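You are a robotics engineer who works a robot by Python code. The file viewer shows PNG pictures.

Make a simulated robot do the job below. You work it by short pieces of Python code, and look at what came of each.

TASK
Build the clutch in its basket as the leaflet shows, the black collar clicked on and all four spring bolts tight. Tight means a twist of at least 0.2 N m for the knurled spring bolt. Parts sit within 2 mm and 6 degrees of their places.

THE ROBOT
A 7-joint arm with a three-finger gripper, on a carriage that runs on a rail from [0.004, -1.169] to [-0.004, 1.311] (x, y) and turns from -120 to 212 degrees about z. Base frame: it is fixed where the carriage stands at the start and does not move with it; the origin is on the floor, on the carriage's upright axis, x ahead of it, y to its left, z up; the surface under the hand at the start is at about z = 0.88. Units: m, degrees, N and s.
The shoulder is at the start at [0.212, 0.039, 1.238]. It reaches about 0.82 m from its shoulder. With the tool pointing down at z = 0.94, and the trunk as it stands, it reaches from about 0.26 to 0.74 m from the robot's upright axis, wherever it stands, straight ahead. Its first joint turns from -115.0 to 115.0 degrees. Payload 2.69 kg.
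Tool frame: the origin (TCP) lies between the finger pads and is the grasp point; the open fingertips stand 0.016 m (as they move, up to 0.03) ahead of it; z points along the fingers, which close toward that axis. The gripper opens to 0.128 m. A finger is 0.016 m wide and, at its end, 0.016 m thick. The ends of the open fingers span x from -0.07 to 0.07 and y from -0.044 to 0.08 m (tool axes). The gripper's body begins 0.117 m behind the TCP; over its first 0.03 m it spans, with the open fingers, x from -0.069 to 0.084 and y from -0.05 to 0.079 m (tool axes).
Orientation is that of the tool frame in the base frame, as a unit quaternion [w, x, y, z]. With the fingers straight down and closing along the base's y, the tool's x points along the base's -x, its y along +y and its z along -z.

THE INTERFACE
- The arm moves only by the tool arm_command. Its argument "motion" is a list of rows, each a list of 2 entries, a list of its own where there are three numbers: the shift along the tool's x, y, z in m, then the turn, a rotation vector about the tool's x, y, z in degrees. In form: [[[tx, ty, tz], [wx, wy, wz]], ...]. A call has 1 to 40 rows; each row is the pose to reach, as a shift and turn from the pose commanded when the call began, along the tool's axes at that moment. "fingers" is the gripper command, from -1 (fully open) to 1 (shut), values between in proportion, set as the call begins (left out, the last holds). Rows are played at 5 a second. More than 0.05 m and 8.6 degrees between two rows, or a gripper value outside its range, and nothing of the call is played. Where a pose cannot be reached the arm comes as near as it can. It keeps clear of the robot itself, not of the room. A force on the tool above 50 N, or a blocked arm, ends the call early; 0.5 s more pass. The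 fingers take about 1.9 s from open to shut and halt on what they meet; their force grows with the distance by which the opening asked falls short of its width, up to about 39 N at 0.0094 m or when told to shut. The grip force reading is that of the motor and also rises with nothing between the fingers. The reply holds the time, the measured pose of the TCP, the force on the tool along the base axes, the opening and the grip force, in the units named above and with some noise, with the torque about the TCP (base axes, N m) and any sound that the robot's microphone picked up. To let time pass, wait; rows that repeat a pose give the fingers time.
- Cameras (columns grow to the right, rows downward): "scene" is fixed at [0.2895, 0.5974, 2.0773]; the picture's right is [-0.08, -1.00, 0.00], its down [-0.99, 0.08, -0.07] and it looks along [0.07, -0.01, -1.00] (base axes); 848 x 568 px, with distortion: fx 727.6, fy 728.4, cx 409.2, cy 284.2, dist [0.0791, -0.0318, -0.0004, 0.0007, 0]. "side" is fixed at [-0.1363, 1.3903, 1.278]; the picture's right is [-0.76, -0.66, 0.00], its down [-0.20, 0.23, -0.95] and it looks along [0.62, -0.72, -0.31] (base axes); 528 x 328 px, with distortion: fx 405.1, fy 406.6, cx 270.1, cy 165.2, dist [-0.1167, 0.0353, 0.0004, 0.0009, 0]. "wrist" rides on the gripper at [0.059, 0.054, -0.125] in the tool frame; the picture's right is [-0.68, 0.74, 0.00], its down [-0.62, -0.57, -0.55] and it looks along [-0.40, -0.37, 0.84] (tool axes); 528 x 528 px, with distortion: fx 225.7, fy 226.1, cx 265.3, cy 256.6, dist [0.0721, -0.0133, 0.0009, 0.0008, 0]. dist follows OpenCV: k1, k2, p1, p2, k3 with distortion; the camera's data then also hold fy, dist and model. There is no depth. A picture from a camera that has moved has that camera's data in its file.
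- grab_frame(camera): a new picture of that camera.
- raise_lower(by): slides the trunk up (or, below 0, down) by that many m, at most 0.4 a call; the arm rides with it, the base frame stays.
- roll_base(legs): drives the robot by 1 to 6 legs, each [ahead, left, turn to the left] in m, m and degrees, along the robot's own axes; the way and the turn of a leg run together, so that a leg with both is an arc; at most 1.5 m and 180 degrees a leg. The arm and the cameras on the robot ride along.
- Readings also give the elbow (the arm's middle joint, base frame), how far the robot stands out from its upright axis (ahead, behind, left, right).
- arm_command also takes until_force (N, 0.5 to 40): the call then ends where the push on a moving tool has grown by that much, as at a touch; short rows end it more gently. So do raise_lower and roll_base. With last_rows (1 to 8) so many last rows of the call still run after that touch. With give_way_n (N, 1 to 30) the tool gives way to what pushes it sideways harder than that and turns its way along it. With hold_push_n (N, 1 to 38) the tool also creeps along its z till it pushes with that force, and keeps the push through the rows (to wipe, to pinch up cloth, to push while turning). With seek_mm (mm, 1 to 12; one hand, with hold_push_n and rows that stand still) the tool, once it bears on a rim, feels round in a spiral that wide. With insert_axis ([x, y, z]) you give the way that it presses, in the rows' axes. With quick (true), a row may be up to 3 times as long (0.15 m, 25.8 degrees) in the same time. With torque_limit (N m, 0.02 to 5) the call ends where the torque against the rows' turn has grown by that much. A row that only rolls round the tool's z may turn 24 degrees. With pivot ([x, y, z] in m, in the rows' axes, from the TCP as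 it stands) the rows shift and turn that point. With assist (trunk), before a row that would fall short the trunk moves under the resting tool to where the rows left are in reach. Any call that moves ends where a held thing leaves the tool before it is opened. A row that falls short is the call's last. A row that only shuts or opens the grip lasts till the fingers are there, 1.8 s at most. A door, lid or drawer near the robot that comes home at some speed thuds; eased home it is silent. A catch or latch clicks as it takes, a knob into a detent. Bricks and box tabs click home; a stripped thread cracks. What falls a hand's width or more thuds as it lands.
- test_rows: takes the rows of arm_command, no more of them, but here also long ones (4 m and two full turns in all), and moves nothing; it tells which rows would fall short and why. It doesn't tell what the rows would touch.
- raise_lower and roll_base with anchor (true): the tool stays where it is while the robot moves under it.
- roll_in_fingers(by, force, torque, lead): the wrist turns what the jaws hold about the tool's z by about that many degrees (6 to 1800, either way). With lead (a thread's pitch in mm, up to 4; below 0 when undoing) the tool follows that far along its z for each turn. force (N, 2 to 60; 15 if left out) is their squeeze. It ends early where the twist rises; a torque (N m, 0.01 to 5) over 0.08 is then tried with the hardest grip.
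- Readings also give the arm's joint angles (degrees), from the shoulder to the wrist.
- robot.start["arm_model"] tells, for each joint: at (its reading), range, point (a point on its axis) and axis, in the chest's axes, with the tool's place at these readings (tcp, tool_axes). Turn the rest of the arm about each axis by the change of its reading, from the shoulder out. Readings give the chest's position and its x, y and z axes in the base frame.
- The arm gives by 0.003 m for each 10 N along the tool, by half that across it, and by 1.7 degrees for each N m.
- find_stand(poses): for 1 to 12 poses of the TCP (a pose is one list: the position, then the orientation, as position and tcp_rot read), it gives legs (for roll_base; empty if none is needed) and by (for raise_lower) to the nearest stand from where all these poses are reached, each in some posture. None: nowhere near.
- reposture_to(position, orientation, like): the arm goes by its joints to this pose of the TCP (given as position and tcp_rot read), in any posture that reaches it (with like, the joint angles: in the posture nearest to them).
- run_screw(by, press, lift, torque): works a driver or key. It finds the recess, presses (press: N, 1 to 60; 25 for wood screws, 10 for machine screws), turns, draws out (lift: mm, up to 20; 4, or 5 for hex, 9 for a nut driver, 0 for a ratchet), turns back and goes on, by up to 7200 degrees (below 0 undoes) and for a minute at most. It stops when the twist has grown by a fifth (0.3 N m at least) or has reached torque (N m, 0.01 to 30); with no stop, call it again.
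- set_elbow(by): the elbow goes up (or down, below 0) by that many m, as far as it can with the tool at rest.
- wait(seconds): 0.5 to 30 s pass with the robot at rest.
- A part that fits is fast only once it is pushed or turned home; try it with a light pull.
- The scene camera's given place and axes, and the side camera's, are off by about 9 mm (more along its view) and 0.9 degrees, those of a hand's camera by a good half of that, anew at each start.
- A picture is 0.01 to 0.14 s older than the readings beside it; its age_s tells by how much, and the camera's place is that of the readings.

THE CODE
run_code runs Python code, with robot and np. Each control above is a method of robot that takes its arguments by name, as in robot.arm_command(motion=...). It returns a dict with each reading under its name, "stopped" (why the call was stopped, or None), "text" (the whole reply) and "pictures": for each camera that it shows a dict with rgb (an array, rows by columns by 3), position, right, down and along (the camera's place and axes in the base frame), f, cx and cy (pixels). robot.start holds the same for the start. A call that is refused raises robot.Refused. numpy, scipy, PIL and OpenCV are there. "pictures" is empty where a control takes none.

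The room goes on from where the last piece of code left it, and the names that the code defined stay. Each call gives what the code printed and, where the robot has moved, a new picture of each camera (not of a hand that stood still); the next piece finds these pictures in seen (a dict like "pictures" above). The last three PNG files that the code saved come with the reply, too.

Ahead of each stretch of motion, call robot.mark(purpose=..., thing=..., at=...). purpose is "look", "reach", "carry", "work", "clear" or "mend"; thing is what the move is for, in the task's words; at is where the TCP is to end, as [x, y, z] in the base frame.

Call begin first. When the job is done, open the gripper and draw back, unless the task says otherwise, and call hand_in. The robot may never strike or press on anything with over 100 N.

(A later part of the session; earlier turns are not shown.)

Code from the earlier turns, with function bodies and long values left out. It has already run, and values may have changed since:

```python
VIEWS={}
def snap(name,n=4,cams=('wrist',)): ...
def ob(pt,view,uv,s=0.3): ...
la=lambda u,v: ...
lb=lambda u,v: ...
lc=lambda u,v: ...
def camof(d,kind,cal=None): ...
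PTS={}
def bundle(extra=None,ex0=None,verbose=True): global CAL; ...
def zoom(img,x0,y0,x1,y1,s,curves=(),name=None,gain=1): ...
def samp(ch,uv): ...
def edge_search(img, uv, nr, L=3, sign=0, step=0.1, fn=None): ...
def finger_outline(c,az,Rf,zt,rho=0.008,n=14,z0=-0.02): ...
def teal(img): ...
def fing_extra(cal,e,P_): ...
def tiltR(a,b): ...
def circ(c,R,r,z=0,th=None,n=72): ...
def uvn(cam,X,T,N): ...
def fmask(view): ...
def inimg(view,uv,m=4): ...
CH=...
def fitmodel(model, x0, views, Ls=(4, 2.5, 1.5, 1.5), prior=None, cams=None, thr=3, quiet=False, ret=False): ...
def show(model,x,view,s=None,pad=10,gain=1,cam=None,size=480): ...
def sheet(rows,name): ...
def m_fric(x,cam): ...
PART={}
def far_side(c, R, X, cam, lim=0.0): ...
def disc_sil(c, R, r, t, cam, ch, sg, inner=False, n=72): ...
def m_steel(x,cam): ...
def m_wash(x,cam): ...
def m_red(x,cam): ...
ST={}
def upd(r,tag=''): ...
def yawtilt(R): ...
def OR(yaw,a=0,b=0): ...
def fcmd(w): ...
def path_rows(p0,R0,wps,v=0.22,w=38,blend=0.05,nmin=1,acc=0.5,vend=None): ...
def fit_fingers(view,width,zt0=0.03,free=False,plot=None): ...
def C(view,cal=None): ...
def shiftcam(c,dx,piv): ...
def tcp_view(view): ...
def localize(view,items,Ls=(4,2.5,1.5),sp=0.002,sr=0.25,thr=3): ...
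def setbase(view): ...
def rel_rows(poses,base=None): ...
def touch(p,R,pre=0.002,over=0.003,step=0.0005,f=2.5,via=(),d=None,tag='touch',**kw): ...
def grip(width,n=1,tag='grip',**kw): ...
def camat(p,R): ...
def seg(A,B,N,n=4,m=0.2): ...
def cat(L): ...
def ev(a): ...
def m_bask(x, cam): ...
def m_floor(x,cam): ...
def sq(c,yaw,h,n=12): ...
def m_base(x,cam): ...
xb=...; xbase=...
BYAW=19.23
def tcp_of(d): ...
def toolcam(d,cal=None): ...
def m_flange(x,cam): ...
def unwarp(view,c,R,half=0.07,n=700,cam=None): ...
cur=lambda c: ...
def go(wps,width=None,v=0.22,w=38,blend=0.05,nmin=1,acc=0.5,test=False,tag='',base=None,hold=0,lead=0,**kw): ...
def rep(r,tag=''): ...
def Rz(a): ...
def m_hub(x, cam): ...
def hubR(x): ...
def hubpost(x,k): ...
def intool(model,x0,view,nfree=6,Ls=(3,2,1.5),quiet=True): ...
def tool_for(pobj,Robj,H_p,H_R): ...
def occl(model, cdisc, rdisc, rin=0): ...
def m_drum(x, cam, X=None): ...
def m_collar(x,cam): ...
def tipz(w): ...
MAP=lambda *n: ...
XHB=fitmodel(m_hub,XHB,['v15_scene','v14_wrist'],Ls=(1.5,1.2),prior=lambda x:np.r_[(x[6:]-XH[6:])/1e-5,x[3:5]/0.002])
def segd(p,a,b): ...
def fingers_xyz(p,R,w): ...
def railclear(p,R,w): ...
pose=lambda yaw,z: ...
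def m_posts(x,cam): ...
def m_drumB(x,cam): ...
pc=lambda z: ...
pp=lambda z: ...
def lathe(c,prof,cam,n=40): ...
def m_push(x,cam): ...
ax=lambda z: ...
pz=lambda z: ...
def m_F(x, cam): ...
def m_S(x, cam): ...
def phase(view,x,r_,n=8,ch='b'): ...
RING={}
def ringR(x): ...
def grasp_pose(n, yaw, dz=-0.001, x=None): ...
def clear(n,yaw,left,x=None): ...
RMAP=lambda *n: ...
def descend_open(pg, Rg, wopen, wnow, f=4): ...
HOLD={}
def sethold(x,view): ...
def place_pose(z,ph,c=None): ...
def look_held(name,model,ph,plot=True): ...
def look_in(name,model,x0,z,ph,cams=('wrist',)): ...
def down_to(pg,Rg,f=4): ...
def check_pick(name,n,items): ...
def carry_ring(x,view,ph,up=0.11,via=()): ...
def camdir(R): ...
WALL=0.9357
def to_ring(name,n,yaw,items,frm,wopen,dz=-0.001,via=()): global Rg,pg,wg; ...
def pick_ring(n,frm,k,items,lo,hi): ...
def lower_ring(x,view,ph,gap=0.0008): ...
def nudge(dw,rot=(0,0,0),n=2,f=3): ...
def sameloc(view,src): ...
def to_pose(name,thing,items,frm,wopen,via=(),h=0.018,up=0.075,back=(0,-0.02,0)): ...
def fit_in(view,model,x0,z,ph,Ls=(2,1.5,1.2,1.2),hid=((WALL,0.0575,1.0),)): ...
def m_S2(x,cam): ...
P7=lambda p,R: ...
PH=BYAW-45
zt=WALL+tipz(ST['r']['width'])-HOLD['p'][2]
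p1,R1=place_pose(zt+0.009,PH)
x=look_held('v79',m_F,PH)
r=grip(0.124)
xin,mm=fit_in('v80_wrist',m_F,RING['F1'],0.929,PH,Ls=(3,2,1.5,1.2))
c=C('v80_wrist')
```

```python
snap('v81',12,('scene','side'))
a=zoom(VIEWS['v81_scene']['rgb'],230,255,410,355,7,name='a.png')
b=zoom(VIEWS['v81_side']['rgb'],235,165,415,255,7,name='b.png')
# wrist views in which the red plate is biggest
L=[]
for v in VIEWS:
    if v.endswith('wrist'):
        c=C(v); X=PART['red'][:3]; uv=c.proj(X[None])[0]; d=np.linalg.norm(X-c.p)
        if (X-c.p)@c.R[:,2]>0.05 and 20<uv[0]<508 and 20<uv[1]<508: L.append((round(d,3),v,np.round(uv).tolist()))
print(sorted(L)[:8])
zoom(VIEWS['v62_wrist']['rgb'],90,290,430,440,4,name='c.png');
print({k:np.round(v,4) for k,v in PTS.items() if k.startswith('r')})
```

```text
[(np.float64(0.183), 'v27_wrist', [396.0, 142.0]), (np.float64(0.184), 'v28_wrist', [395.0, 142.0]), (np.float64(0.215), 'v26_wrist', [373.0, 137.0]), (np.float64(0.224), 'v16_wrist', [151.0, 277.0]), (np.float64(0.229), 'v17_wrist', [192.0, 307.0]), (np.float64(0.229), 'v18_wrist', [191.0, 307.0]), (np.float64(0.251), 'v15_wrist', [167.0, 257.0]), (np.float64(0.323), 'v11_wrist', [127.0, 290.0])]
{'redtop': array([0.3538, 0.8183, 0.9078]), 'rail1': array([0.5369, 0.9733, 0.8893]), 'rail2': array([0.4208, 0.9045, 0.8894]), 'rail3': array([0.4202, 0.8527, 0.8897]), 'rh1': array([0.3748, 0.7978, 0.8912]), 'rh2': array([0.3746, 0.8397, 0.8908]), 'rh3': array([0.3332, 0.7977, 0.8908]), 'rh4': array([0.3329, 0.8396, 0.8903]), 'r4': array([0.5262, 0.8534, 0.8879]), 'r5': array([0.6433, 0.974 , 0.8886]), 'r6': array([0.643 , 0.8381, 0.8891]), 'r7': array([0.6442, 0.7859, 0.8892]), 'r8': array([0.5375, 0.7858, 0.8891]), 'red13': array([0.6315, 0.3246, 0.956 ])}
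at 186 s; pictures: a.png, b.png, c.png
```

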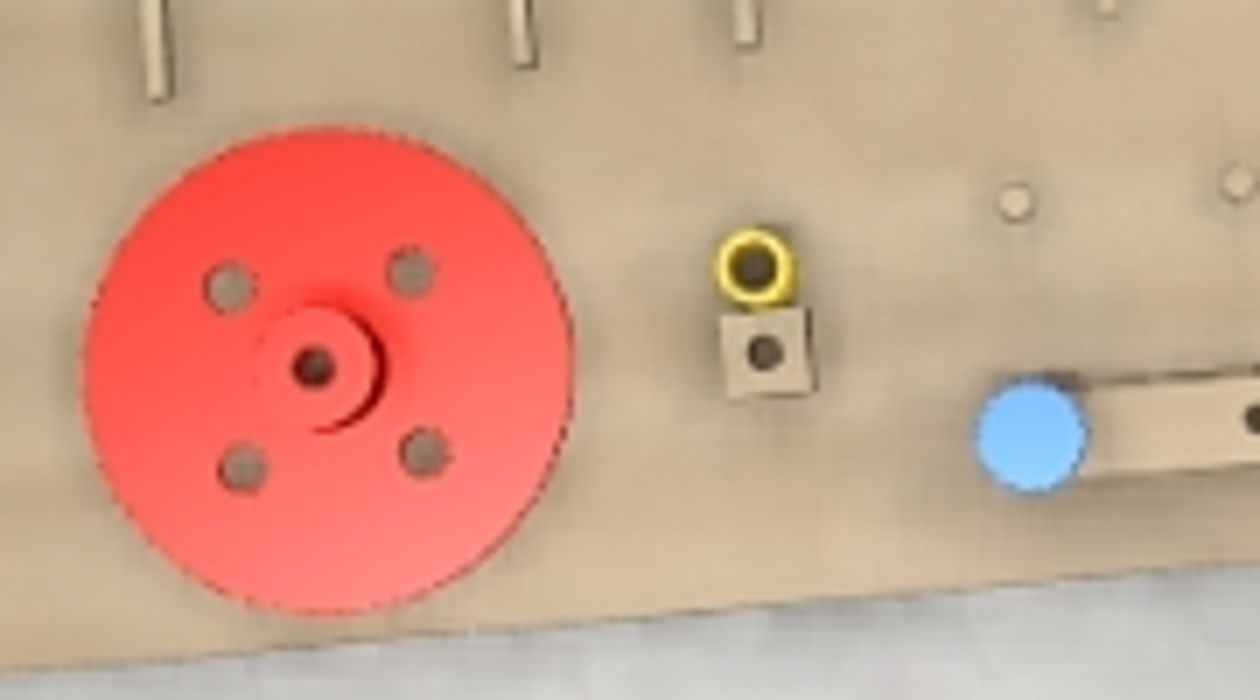

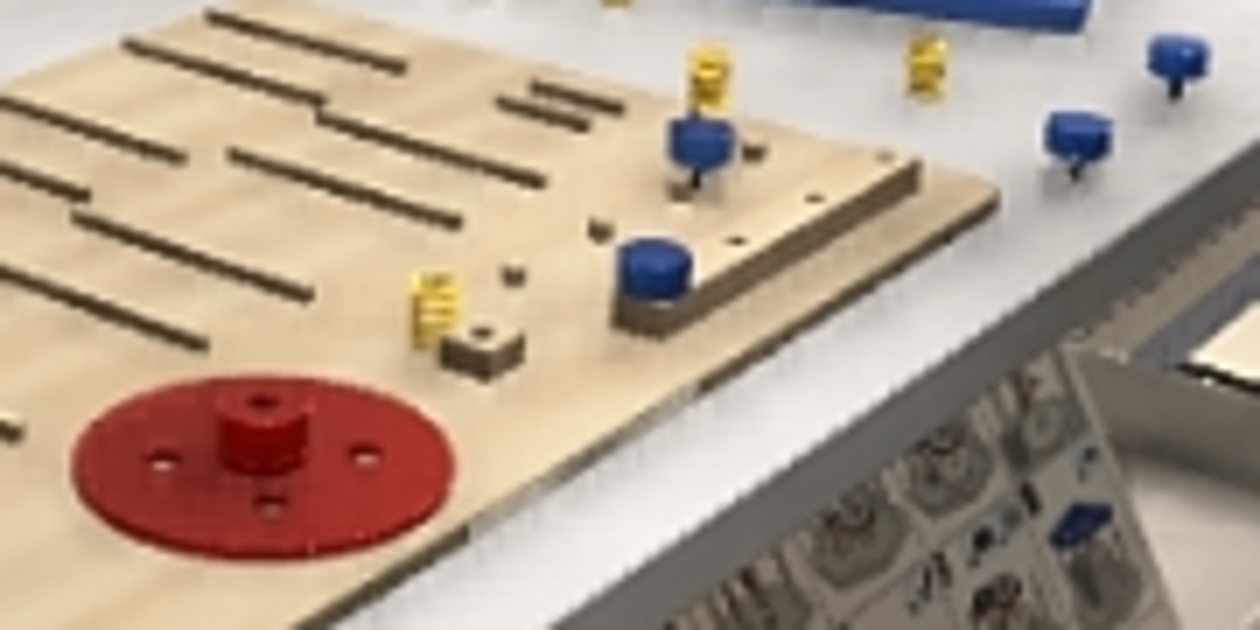

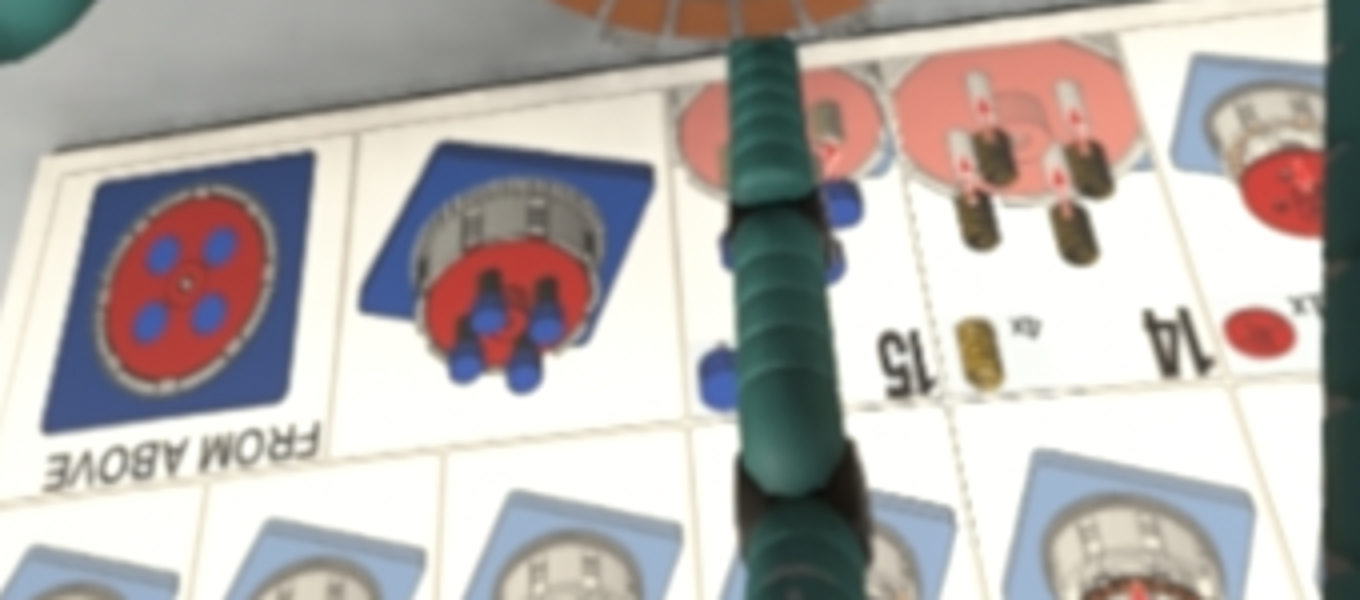

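```python
def m_R(x,cam):
    # centre of top face(3), tilt(2), hole phase, r_out, thickness, hole circle, hole r, boss h, boss r, centre hole r
    R=tiltR(x[3],x[4])@Rz(x[5]); c=x[:3]
    H=cat([circ(c+R@(x[8]*ev(np.pi/4+k*np.pi/2)),R,x[9],0,n=16) for k in range(4)])
    # hide hole points behind the boss
    ok=np.ones(len(H[0]),bool)
    for h in np.linspace(0,x[10],6):
        t=(c[2]+h-H[0][:,2])/(cam.p[2]-H[0][:,2]); Y=H[0]+(cam.p-H[0])*t[:,None]; ok&=np.hypot(*(Y[:,:2]-c[:2]).T)>x[11]+0.001
    return [disc_sil(c,R,x[6],x[7],cam,'rg',-1),H+('rgb',0,ok),circ(c,R,x[12],x[10],n=16)+('rgb',0)]
XR=np.array([0.3538,0.8187,0.8897,0,0,0,0.0562,0.004,0.0294,0.006,0.018,0.014,0.004])
wg=0.1122; Rg=OR(-30); pg=np.r_[XR[:2],0.8859+tipz(wg)]; print(railclear(pg,Rg,0.121))
r=to_pose('v82','red pressure plate',MAP('red'),'v80_wrist',0.1205,back=(0.005,-0.025,0))
zoom(VIEWS['v82_scene']['rgb'],600,155,700,255,8,name='b.png'); c=C('v82_wrist'); zoom(VIEWS['v82_wrist']['rgb'],165,120,365,315,6,[c.proj(m[0]) for m in m_R(XR,c)],name='a.png');
```

```text
[ 29.8  23.4 127.1]
 t 189.7 pos [0.3507 0.8188 0.9303] cam-tcp [0.3501 0.8191 0.9293] yaw/tilt [-29.9    0.4    0.18] F [0.4, 0.0, 0.0] M [0.01, 0.0, -0.01] w 0.1203 ff 0.0 stop: 
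    ["joints allow a turn about the tool's z of: [120.0, -250.0]", 'stops so far: 1, the hardest at 62 N']
    err mm [-3.7  0.4  3.8] deg [-0.18  0.4   0.1 ] q [-95.0, 55.5, 53.9, 95.1, -8.7, 36.5, 59.8] rows 19
loc v82_wrist mm [ 1.26  0.65 -0.92] deg [0.   0.01 0.  ] n 72 med 0.1
[-0.0024  0.0011  0.0208] [-29.9041   0.4165   0.1756]
at 190 s; pictures: scene, wrist, side, b.png, a.png
```

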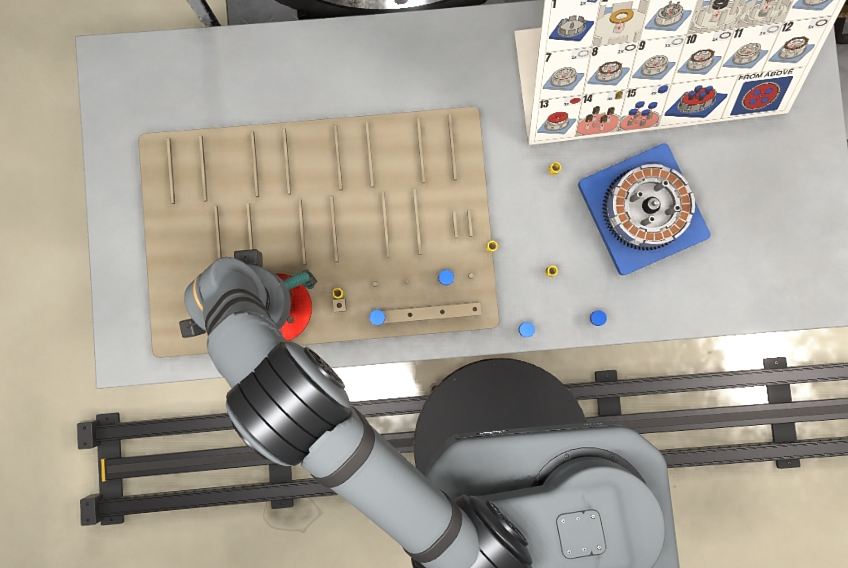

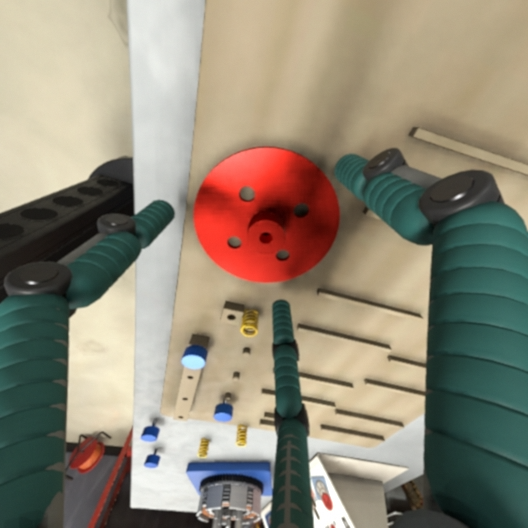

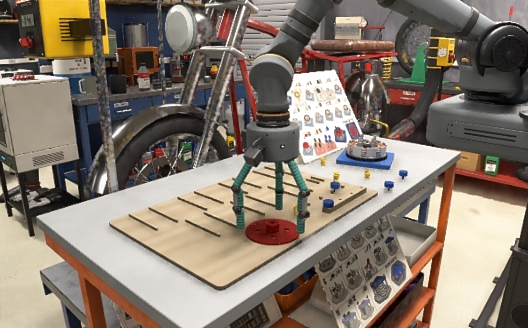

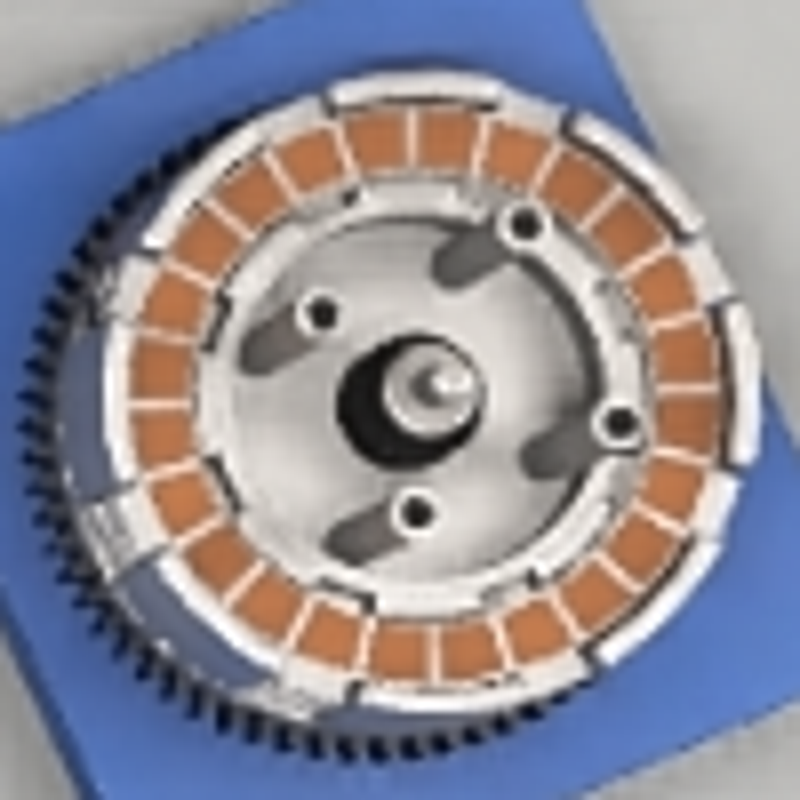

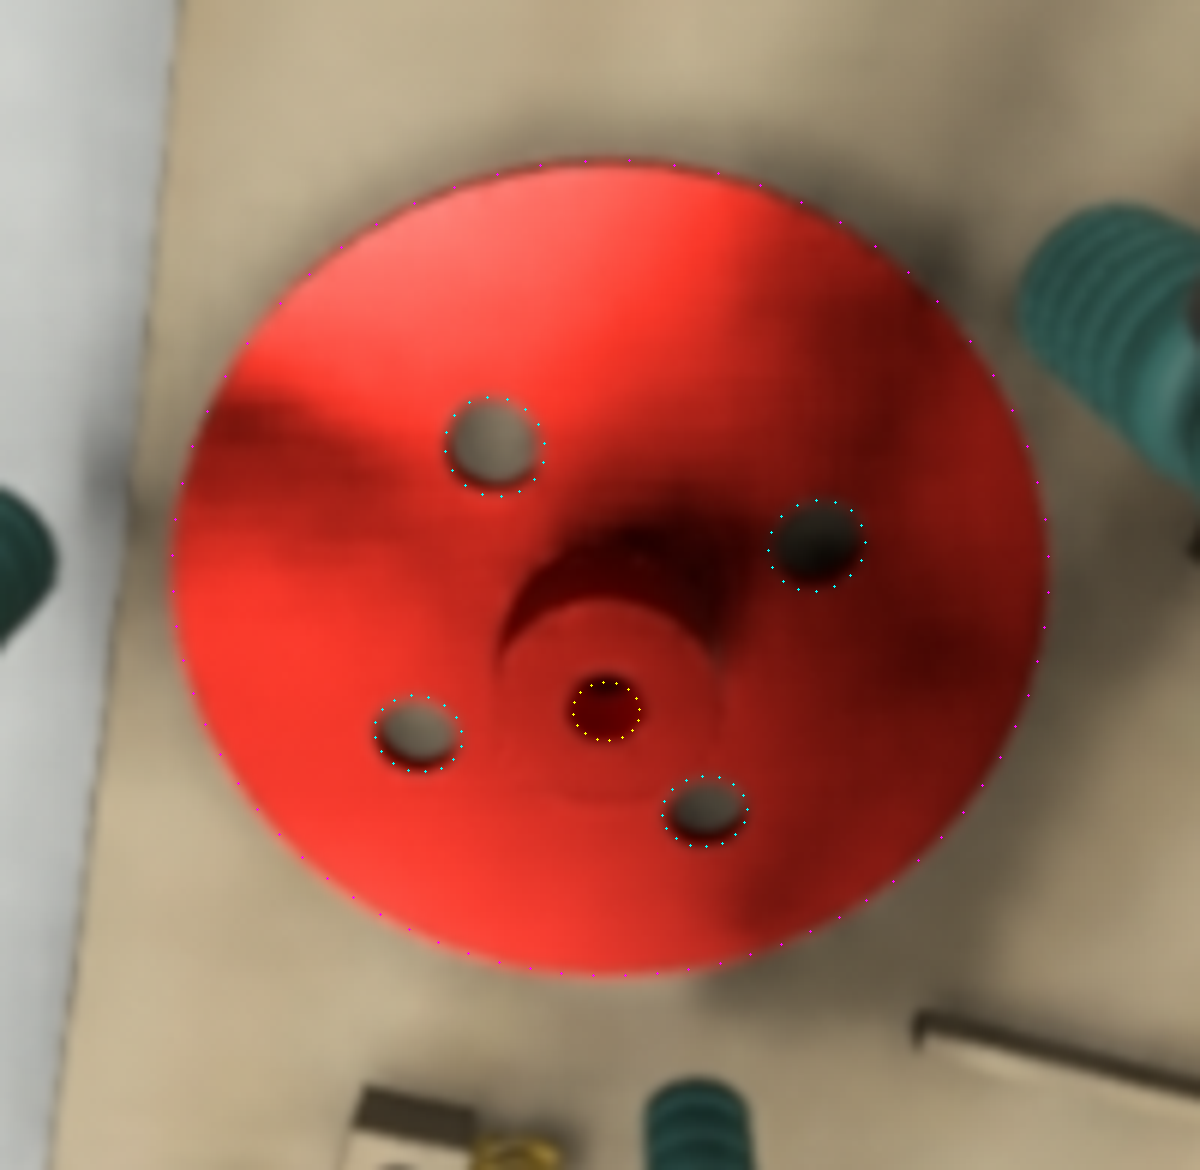

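```python
print(CH.keys())
CH['R']=lambda im:im[...,0]
def m_R(x,cam):
    R=tiltR(x[3],x[4])@Rz(x[5]); c=x[:3]
    H=cat([circ(c+R@(x[8]*ev(np.pi/4+k*np.pi/2)),R,x[9],0,n=16) for k in range(4)])
    ok=np.ones(len(H[0]),bool)
    for h in np.linspace(0,x[10],6):
        t=(c[2]+h-H[0][:,2])/(cam.p[2]-H[0][:,2]); Y=H[0]+(cam.p-H[0])*t[:,None]; ok&=np.hypot(*(Y[:,:2]-c[:2]).T)>x[11]+0.001
    return [disc_sil(c,R,x[6],x[7],cam,'rg',-1),H+('rg',1,ok),circ(c,R,x[12],x[10],n=16)+('R',1)]
X0=XR.copy()
XR=fitmodel(m_R,X0,['v82_wrist','v81_scene','v27_wrist'],Ls=(2.5,1.5,1.2),prior=lambda x:np.r_[(x[3:5])/0.002,(x[7]-0.004)/0.0005,(x[11]-0.014)/1e-5],quiet=False); print(XR,np.degrees(XR[3:6]))
localize('v82_wrist',[(m_R,XR),(m_base,xbase)]); pg[:2]=XR[:2]
setbase('v82_wrist'); print(ST['p']-pg); r=down_to(pg,Rg,f=3)
snap('v83',8,('wrist',)); localize('v83_wrist',[(m_R,XR)]); p,R=tcp_view('v83_wrist'); print(p-pg,yawtilt(R),[np.round(a,4).tolist() for a in fingers_xyz(p,R,wg)])
```

```text
dict_keys(['rgb', 'rb', 'rg', 'lum', 'b', 'br', 'yb'])
  med|res| [('v82_wr', 0, 72, 0.1), ('v82_wr', 1, 62, 0.11), ('v82_wr', 2, 16, 0.1), ('v81_sc', 0, 72, 0.1), ('v81_sc', 1, 64, 0.2), ('v81_sc', 2, 16, 0.09), ('v27_wr', 0, 72, 0.1), ('v27_wr', 1, 64, 0.2), ('v27_wr', 2, 16, 0.2)]
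[ 0.3537  0.8186  0.8893 -0.0014  0.001   0.0058  0.0563  0.0007  0.0297  0.0055  0.0177  0.014   0.0046] [-0.0785  0.0546  0.333 ]
loc v82_wrist mm [ 1.31  0.52 -0.96] deg [0.11 0.05 0.13] n 200 med 0.1
[-0.0023  0.0011  0.0208]
 t 191.2 pos [0.353  0.8175 0.9117] cam-tcp [0.3532 0.8173 0.909 ] yaw/tilt [-29.92  -0.13   0.1 ] F [-0.5, 0.0, 0.3] M [0.0, 0.01, -0.02] w 0.1203 ff 0.0 stop: 
    ["joints allow a turn about the tool's z of: [110.0, -250.0]", 'stops so far: 1, the hardest at 62 N']
loc v83_wrist mm [ 1.1   1.17 -0.84] deg [ 0.45 -0.02  0.01] n 148 med 0.1
[ 0.0006 -0.0001  0.0006] [-29.9056  -0.1454  -0.345 ] [[0.3863, 0.8742, 0.887], [0.3865, 0.7631, 0.8863], [0.2902, 0.8185, 0.8864]]
at 191 s; pictures: scene, wrist, side
```

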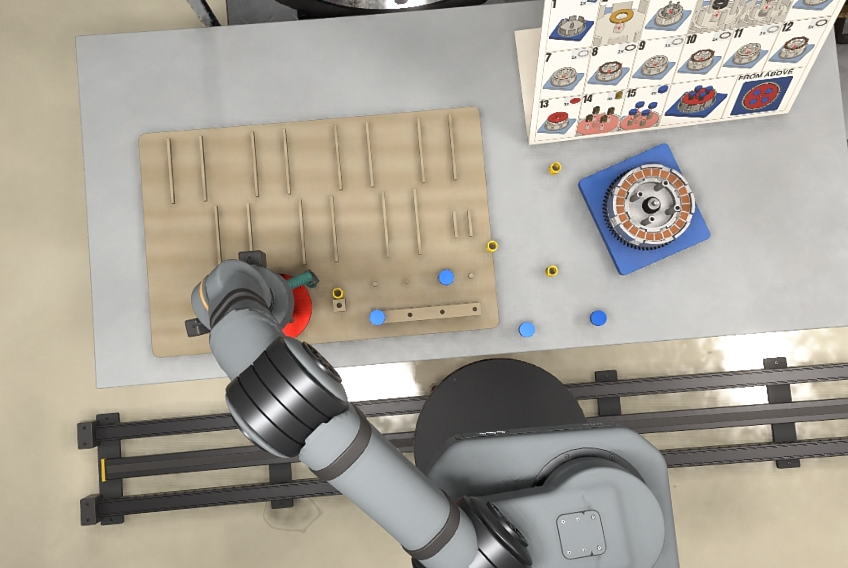

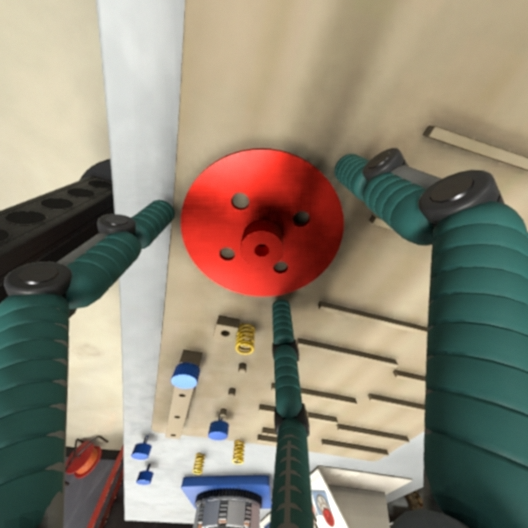

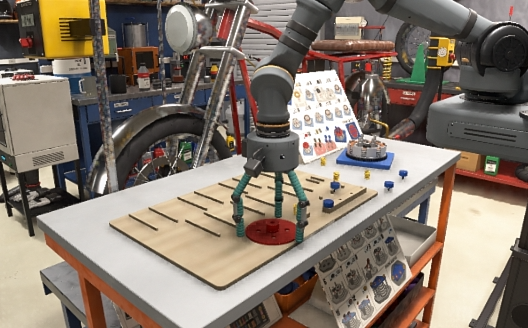

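```python
r=grip(wg-0.0065); snap('v84',8,('wrist',)); sameloc('v84_wrist','v83_wrist'); x=intool(m_R,XR,'v84_wrist',quiet=False); p,R=tcp_view('v84_wrist'); print((x-XR)[:3]*1000,np.degrees(x[3:6]),R.T@(x[:3]-p),tipz(r['width']))
zoom(VIEWS['v84_wrist']['rgb'],110,110,410,350,3,name='c.png');
zoom(VIEWS['v84_wrist']['rgb'],120,300,300,500,6,name='b.png');
```

```text
grip t 192.1 pos [0.3529 0.8175 0.912 ] cam-tcp [0.353  0.8174 0.9094] yaw/tilt [-29.92  -0.11   0.08] F [0.4, -0.4, 0.6] M [0.02, -0.03, 0.01] w 0.112 ff 22.4 stop: 
    ['mean force: [-0.21, 0.23, 0.45]', "joints allow a turn about the tool's z of: [110.0, -250.0]", 'stops so far: 1, the hardest at 62 N']
  med|res| [('v84_wr', 0, 67, 0.1), ('v84_wr', 1, 60, 0.11), ('v84_wr', 2, 16, 0.09)]
[ 0.6264 -0.5778  0.0848] [ 0.0159  0.0883 -0.2593] [-0.0005 -0.0006  0.0191] 0.021671198156165288
at 192 s; pictures: scene, wrist, side, c.png, b.png
```

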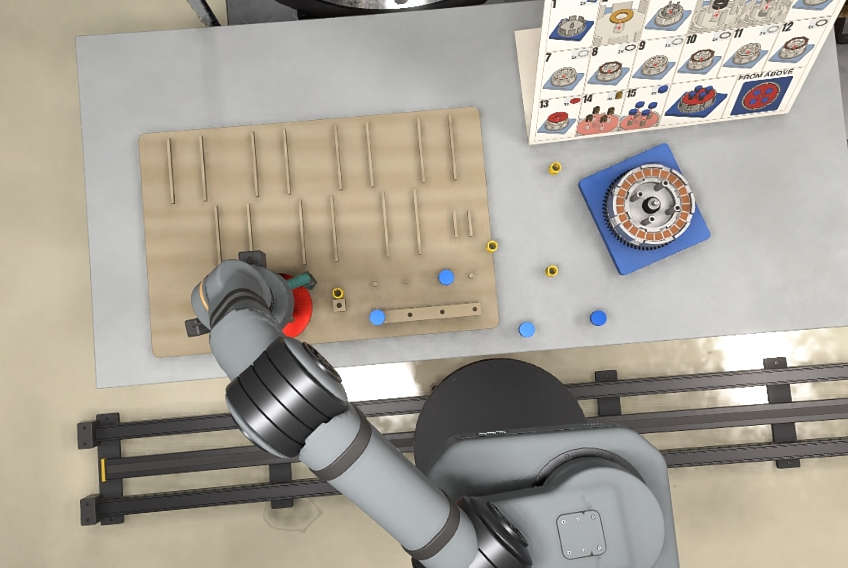

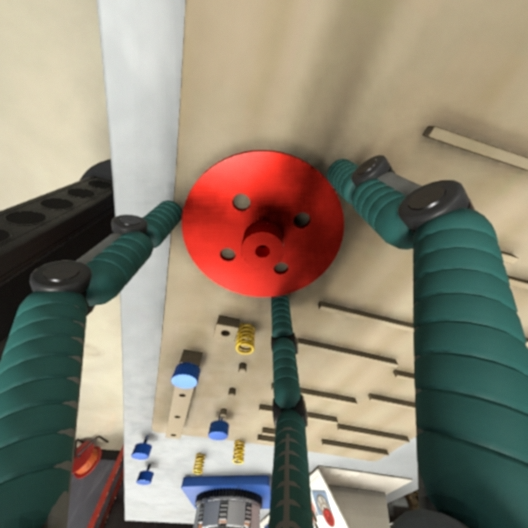

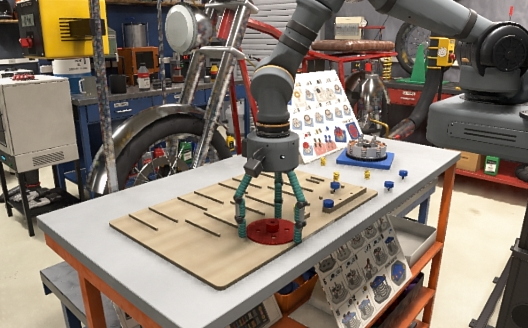

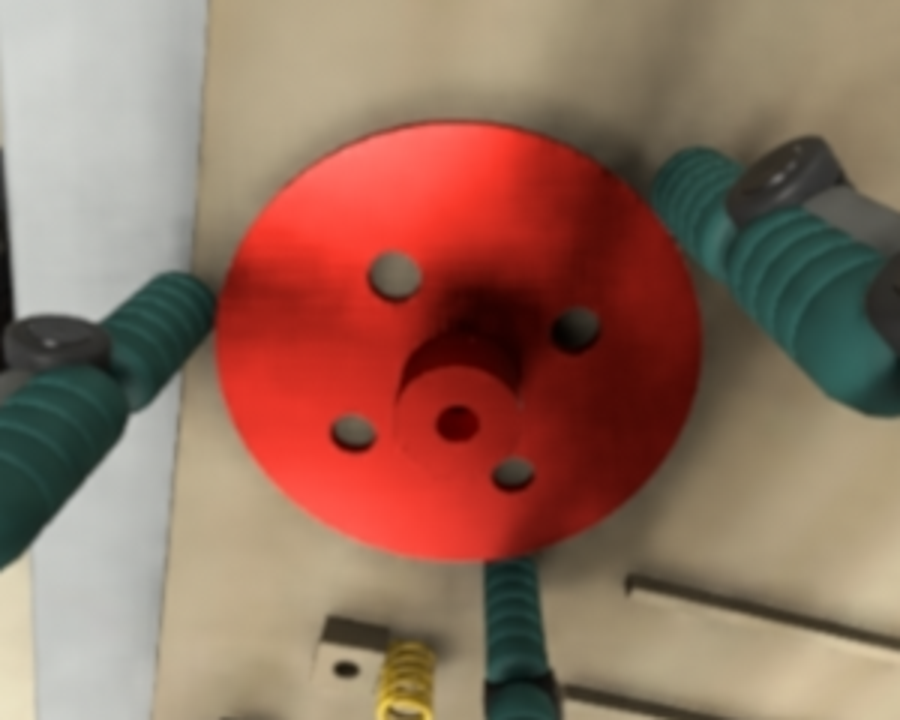

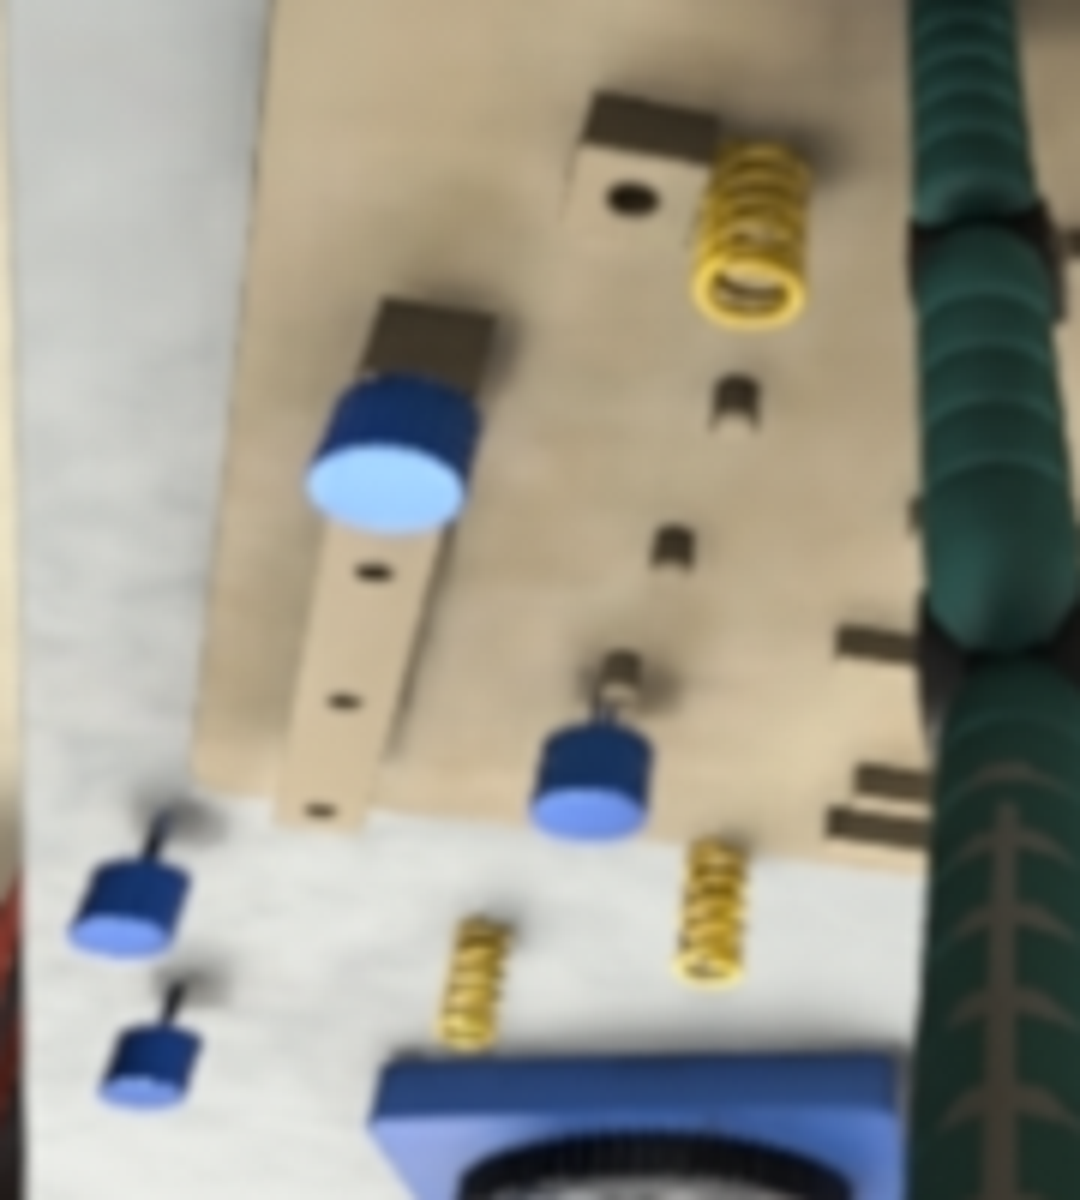

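```python
PH=np.degrees(XHB[5])-0.08; HC=np.mean([hubpost(XHB,k) for k in range(4)],0); print(PH,HC)
sethold(x,'v84_wrist'); setbase('v84_wrist'); p1,R1=place_pose(0.970,PH,HC[:2]); print(p1,yawtilt(R1))
robot.mark(purpose='carry',thing='red pressure plate',at=place_pose(0.9395,PH)[0].tolist())
r=go([(ST['p']+[0.005,0,0.115],ST['R']),(p1+[0,0,0.05],R1),(p1,R1)],blend=[0.08,0.035],acc=0.35)
def look_red(name,posts=False):
    view=name+'_wrist'; snap(name,10,('wrist',)); p,R=tcp_view(view); c=p+R@HOLD['p']
    localize(view,[(occl(m_bask,c,0.059),xb),(occl(m_base,c,0.066),xbase)]+([(m_posts,XHB)] if posts else [])); p,R=tcp_view(view)
    x0=np.r_[p+R@HOLD['p'],0,0,np.radians(PH),HOLD['x'][6:]]; x=intool(m_R,x0,view,quiet=False,Ls=(2.5,1.5,1.2))
    print('tcp',p,yawtilt(R),'| off mm',np.round((x[:2]-HC[:2])*1000,2),'z',round(x[2],4),'tilt',np.round(np.degrees(x[3:5]),2),'phase err',round(np.degrees(x[5])-PH,2),'in tool',R.T@(x[:3]-p),'was',HOLD['p'],'tips',np.round([f[2] for f in fingers_xyz(p,R,ST['r']['width'])],4))
    cm=C(view); zoom(VIEWS[view]['rgb'],165,120,365,315,6,[cm.proj(np.concatenate([circ(hubpost(XHB,k),np.eye(3),rr,n=20)[0] for k in range(4) for rr in (0.005,0.0028)]))],name='a.png'); return x
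x=look_red('v85')
```

```text
19.37982336384781 [0.4647 0.2139 0.9586]
[0.4643 0.2144 0.9891] [-10.2691   0.0202  -0.4765]
 t 196.9 pos [0.4627 0.2154 0.9934] cam-tcp [0.4615 0.2137 0.9915] yaw/tilt [-10.77   0.02  -0.3 ] F [-0.7, -0.4, -1.0] M [0.0, 0.03, 0.01] w 0.112 ff 22.7 stop: 
    ["joints allow a turn about the tool's z of: [220.0, -130.0]", 'stops so far: 1, the hardest at 62 N']
    err mm [-2.8 -0.7  2.3] deg [-0.18  0.01 -0.5 ] q [-38.0, 84.4, 45.4, 95.7, -11.8, 45.6, -47.3] rows 20
loc v85_wrist mm [ 0.05 -0.23 -1.71] deg [-0.06 -0.15  0.03] n 61 med 0.18
  med|res| [('v85_wr', 0, 64, 0.09), ('v85_wr', 1, 60, 0.11), ('v85_wr', 2, 16, 0.21)]
tcp [0.4616 0.2134 0.9897] [-10.7466  -0.1278  -0.2357] | off mm [-2.68 -1.21] z 0.9704 tilt [0.4  0.05] phase err -0.47 in tool [-0.0005 -0.0007  0.0194] was [-0.0005 -0.0006  0.0191] tips [0.9684 0.968  0.9679]
at 197 s; pictures: scene, wrist, side, a.png
```

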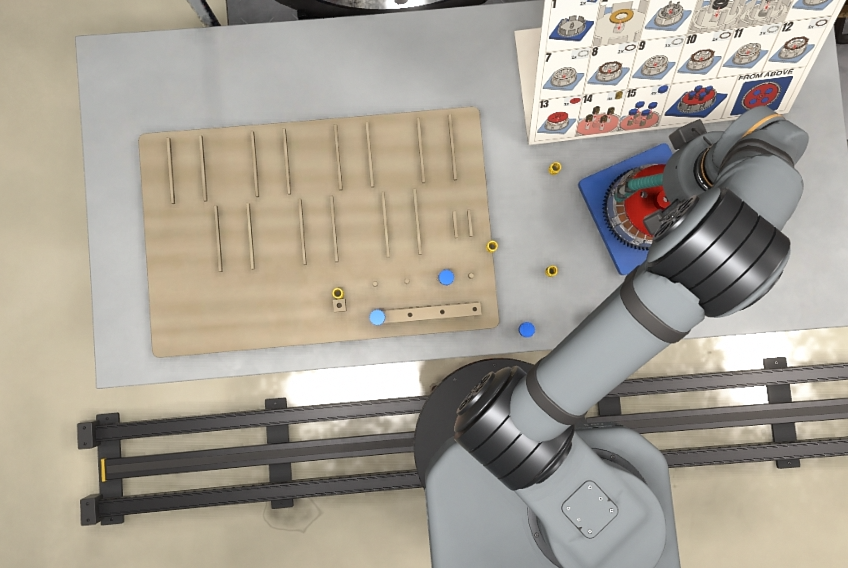

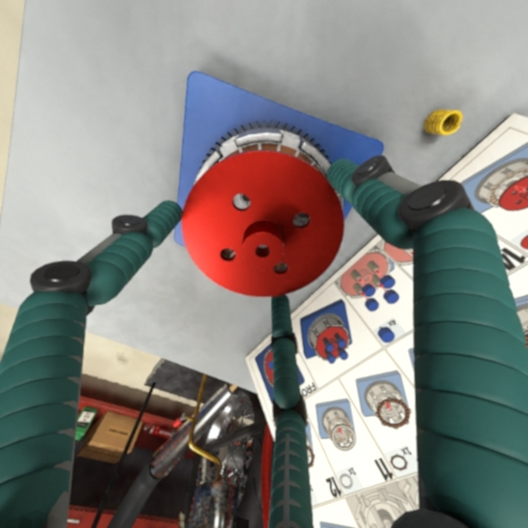

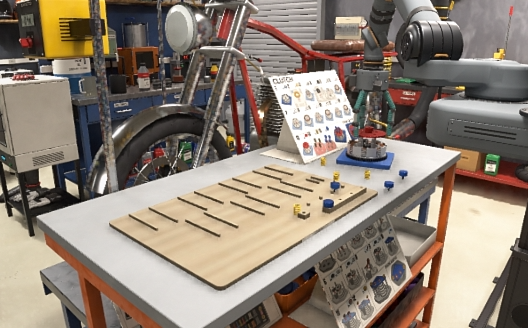

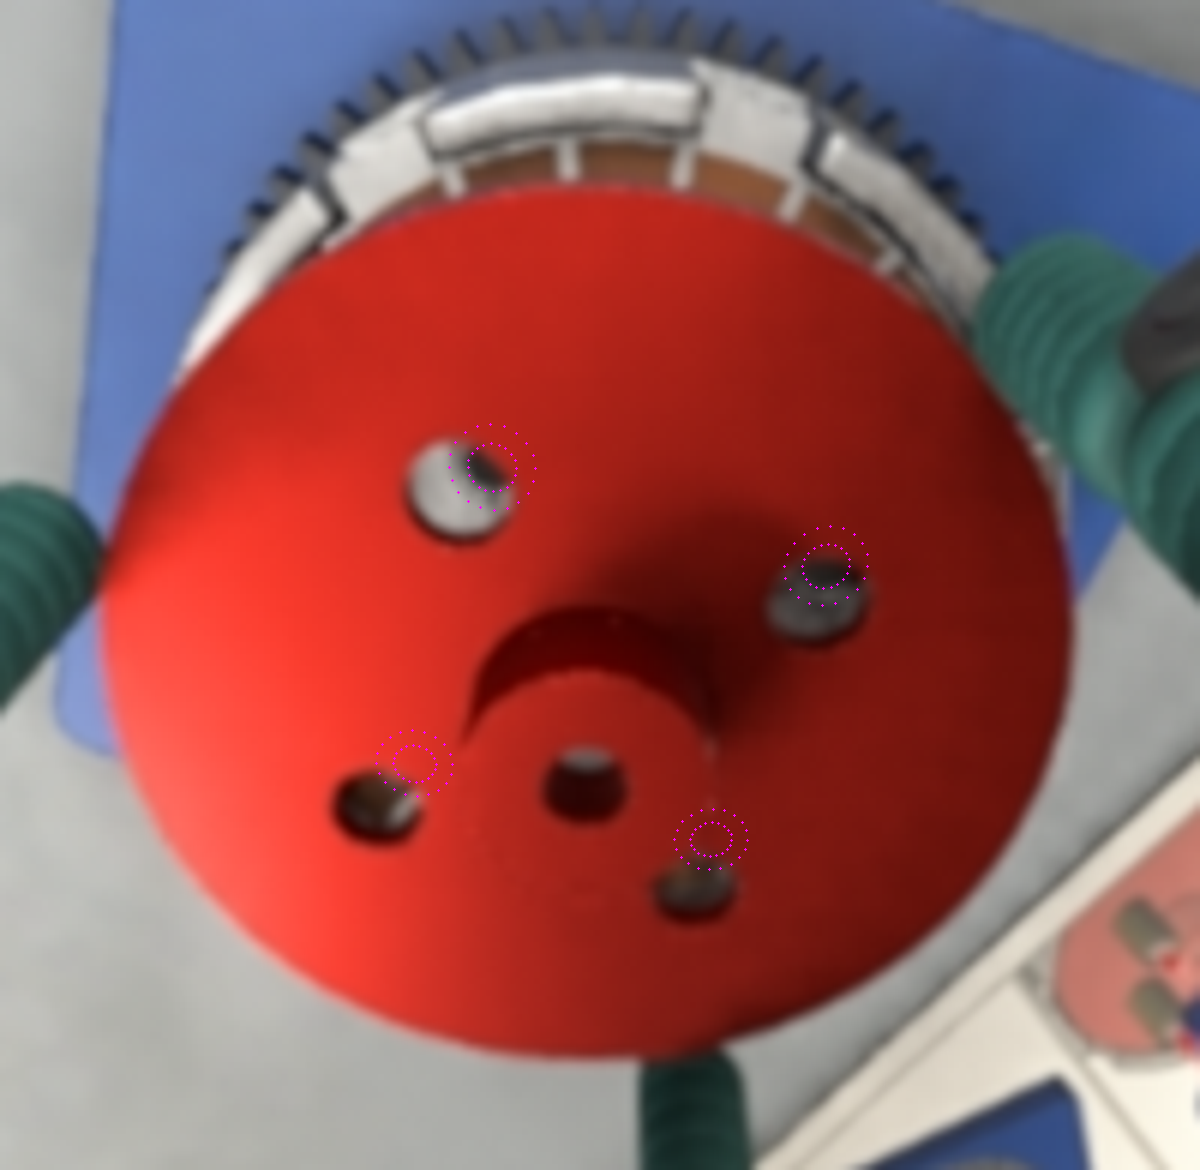

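```python
sethold(x,'v85_wrist'); setbase('v85_wrist'); c0=x[:2]; ct=HC[:2]-0.0003*(HC[:2]-c0)/np.linalg.norm(HC[:2]-c0)
P_=[place_pose(z,PH,c0+(ct-c0)*s) for z,s in [(0.969,0.5),(0.967,0.9),(0.9652,1),(0.9645,1)]]
r=robot.arm_command(motion=rel_rows(P_),until_force=3); upd(r); rep(r); x=look_red('v86')
```

```text
t 198.0 pos [0.463  0.2153 0.9857] cam-tcp [0.4643 0.2151 0.985 ] yaw/tilt [-10.28  -0.5   -0.21] F [-0.1, 0.9, -0.8] M [0.02, 0.01, -0.01] w 0.112 ff 23.0 stop: 
    ["joints allow a turn about the tool's z of: [220.0, -130.0]", 'stops so far: 1, the hardest at 62 N']
loc v86_wrist mm [-0.19 -0.05 -0.7 ] deg [-0.12 -0.44  0.04] n 66 med 0.17
  med|res| [('v86_wr', 0, 65, 0.1), ('v86_wr', 1, 60, 0.12), ('v86_wr', 2, 16, 0.18)]
tcp [0.4641 0.215  0.9843] [-10.2457  -0.9403  -0.092 ] | off mm [0.16 0.39] z 0.965 tilt [-0.43  0.24] phase err -0.01 in tool [-0.0005 -0.0007  0.0193] was [-0.0005 -0.0007  0.0194] tips [0.9629 0.9634 0.9616]
at 198 s; pictures: scene, wrist, side, a.png
```

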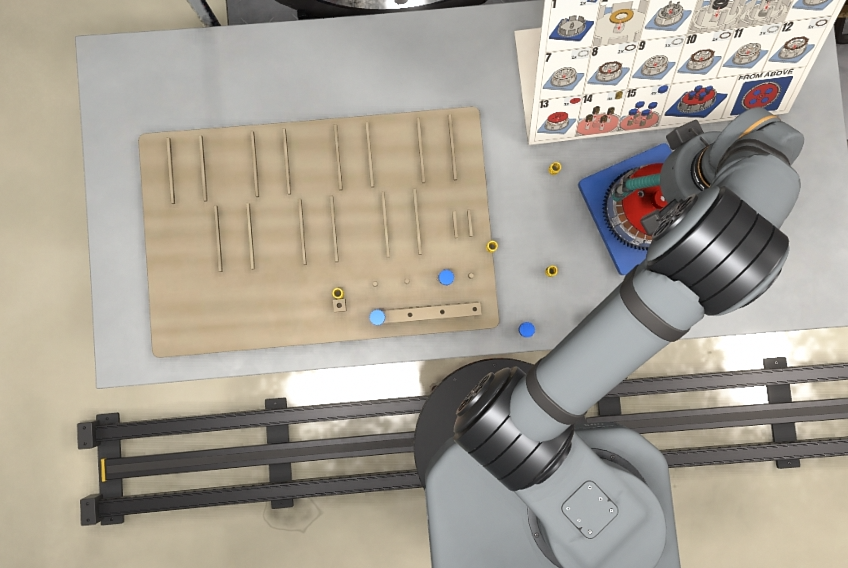

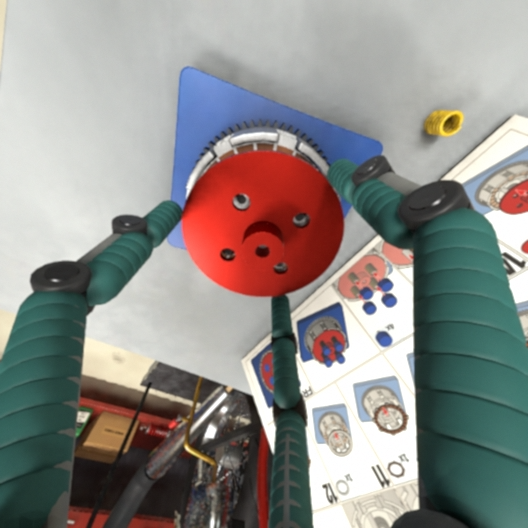

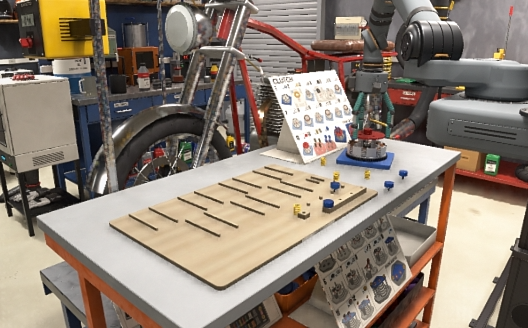

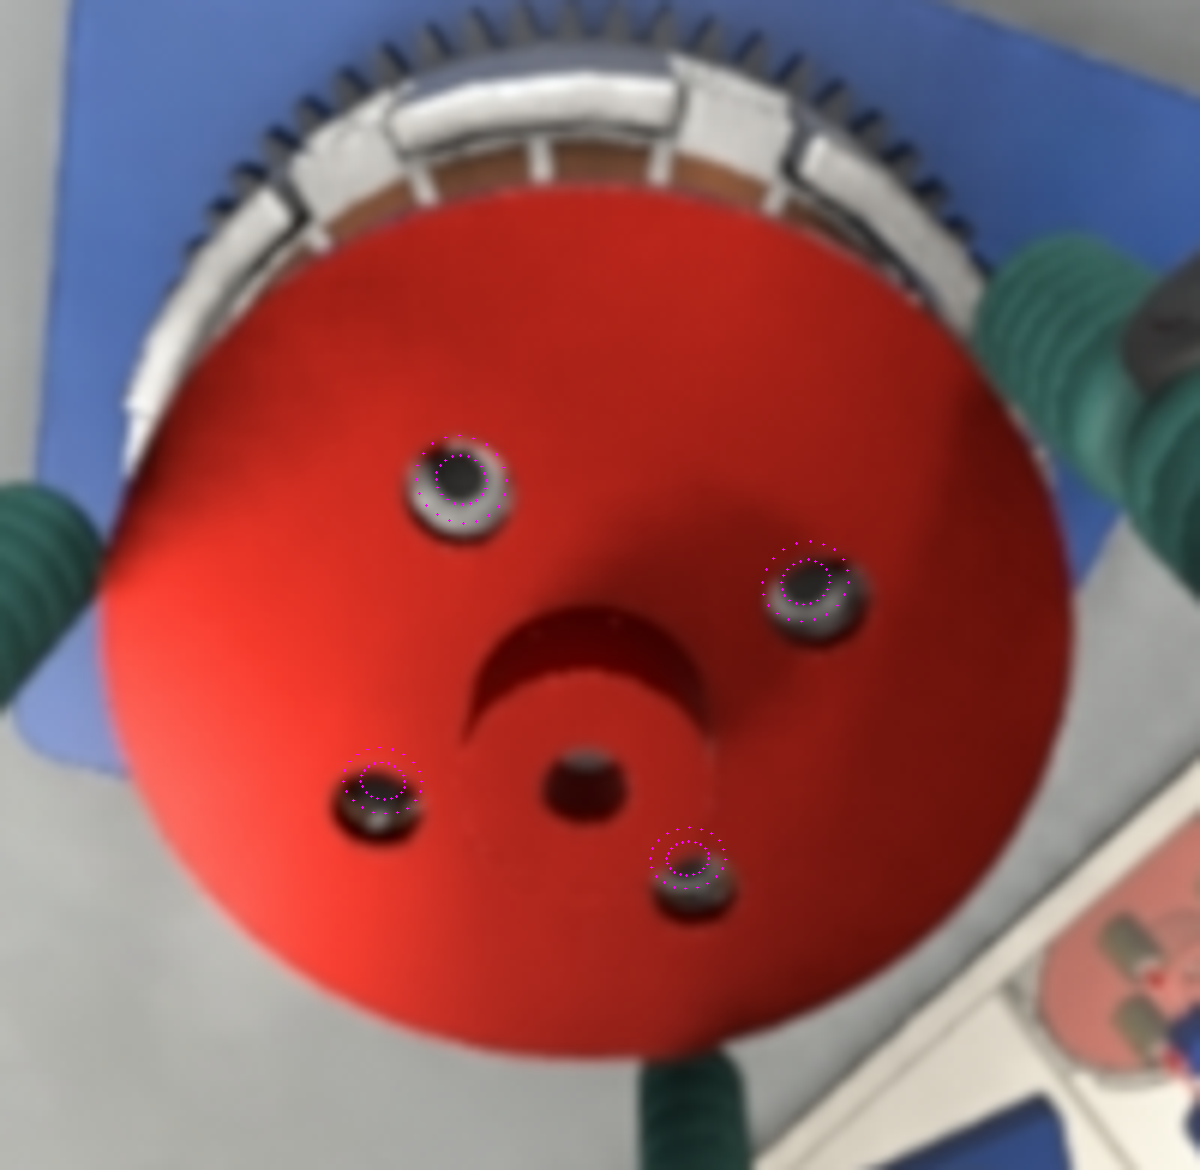

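```python
sethold(x,'v86_wrist'); setbase('v86_wrist'); zt=WALL+0.0010+tipz(0.112)-HOLD['p'][2]
p0=ST['p'].copy(); R0=ST['R'].copy(); Rt=OR(-10.25,-0.7,-0.15)
zs=np.array([0.9635,0.962,0.960,0.957,0.953,0.949,0.945,0.942,0.940,zt])
P_=[(p0+[0,-0.0002*min(i,1),z-x[2]],R0) for i,z in enumerate(zs)]
r=robot.arm_command(motion=rel_rows(P_),until_force=4); upd(r); rep(r); x=look_red('v87',posts=True)
```

```text
t 200.4 pos [0.4632 0.215  0.9597] cam-tcp [0.4649 0.2167 0.9588] yaw/tilt [-10.34  -0.56  -0.1 ] F [1.0, 0.7, -1.4] M [-0.07, -0.02, 0.0] w 0.112 ff 21.9 stop: 
    ["joints allow a turn about the tool's z of: [220.0, -130.0]", 'stops so far: 1, the hardest at 62 N']
loc v87_wrist mm [-0.17 -2.08 -1.3 ] deg [0.23 0.02 0.04] n 118 med 0.22
  med|res| [('v87_wr', 0, 66, 0.12), ('v87_wr', 1, 46, 0.13), ('v87_wr', 2, 16, 0.16)]
tcp [0.4647 0.2146 0.9575] [-10.3011  -0.5382  -0.3305] | off mm [0.6  0.17] z 0.9384 tilt [-0.24 -0.03] phase err -0.05 in tool [-0.0005 -0.0006  0.019 ] was [-0.0005 -0.0007  0.0193] tips [0.9363 0.936  0.9351]
at 200 s; pictures: scene, wrist, side, a.png
```

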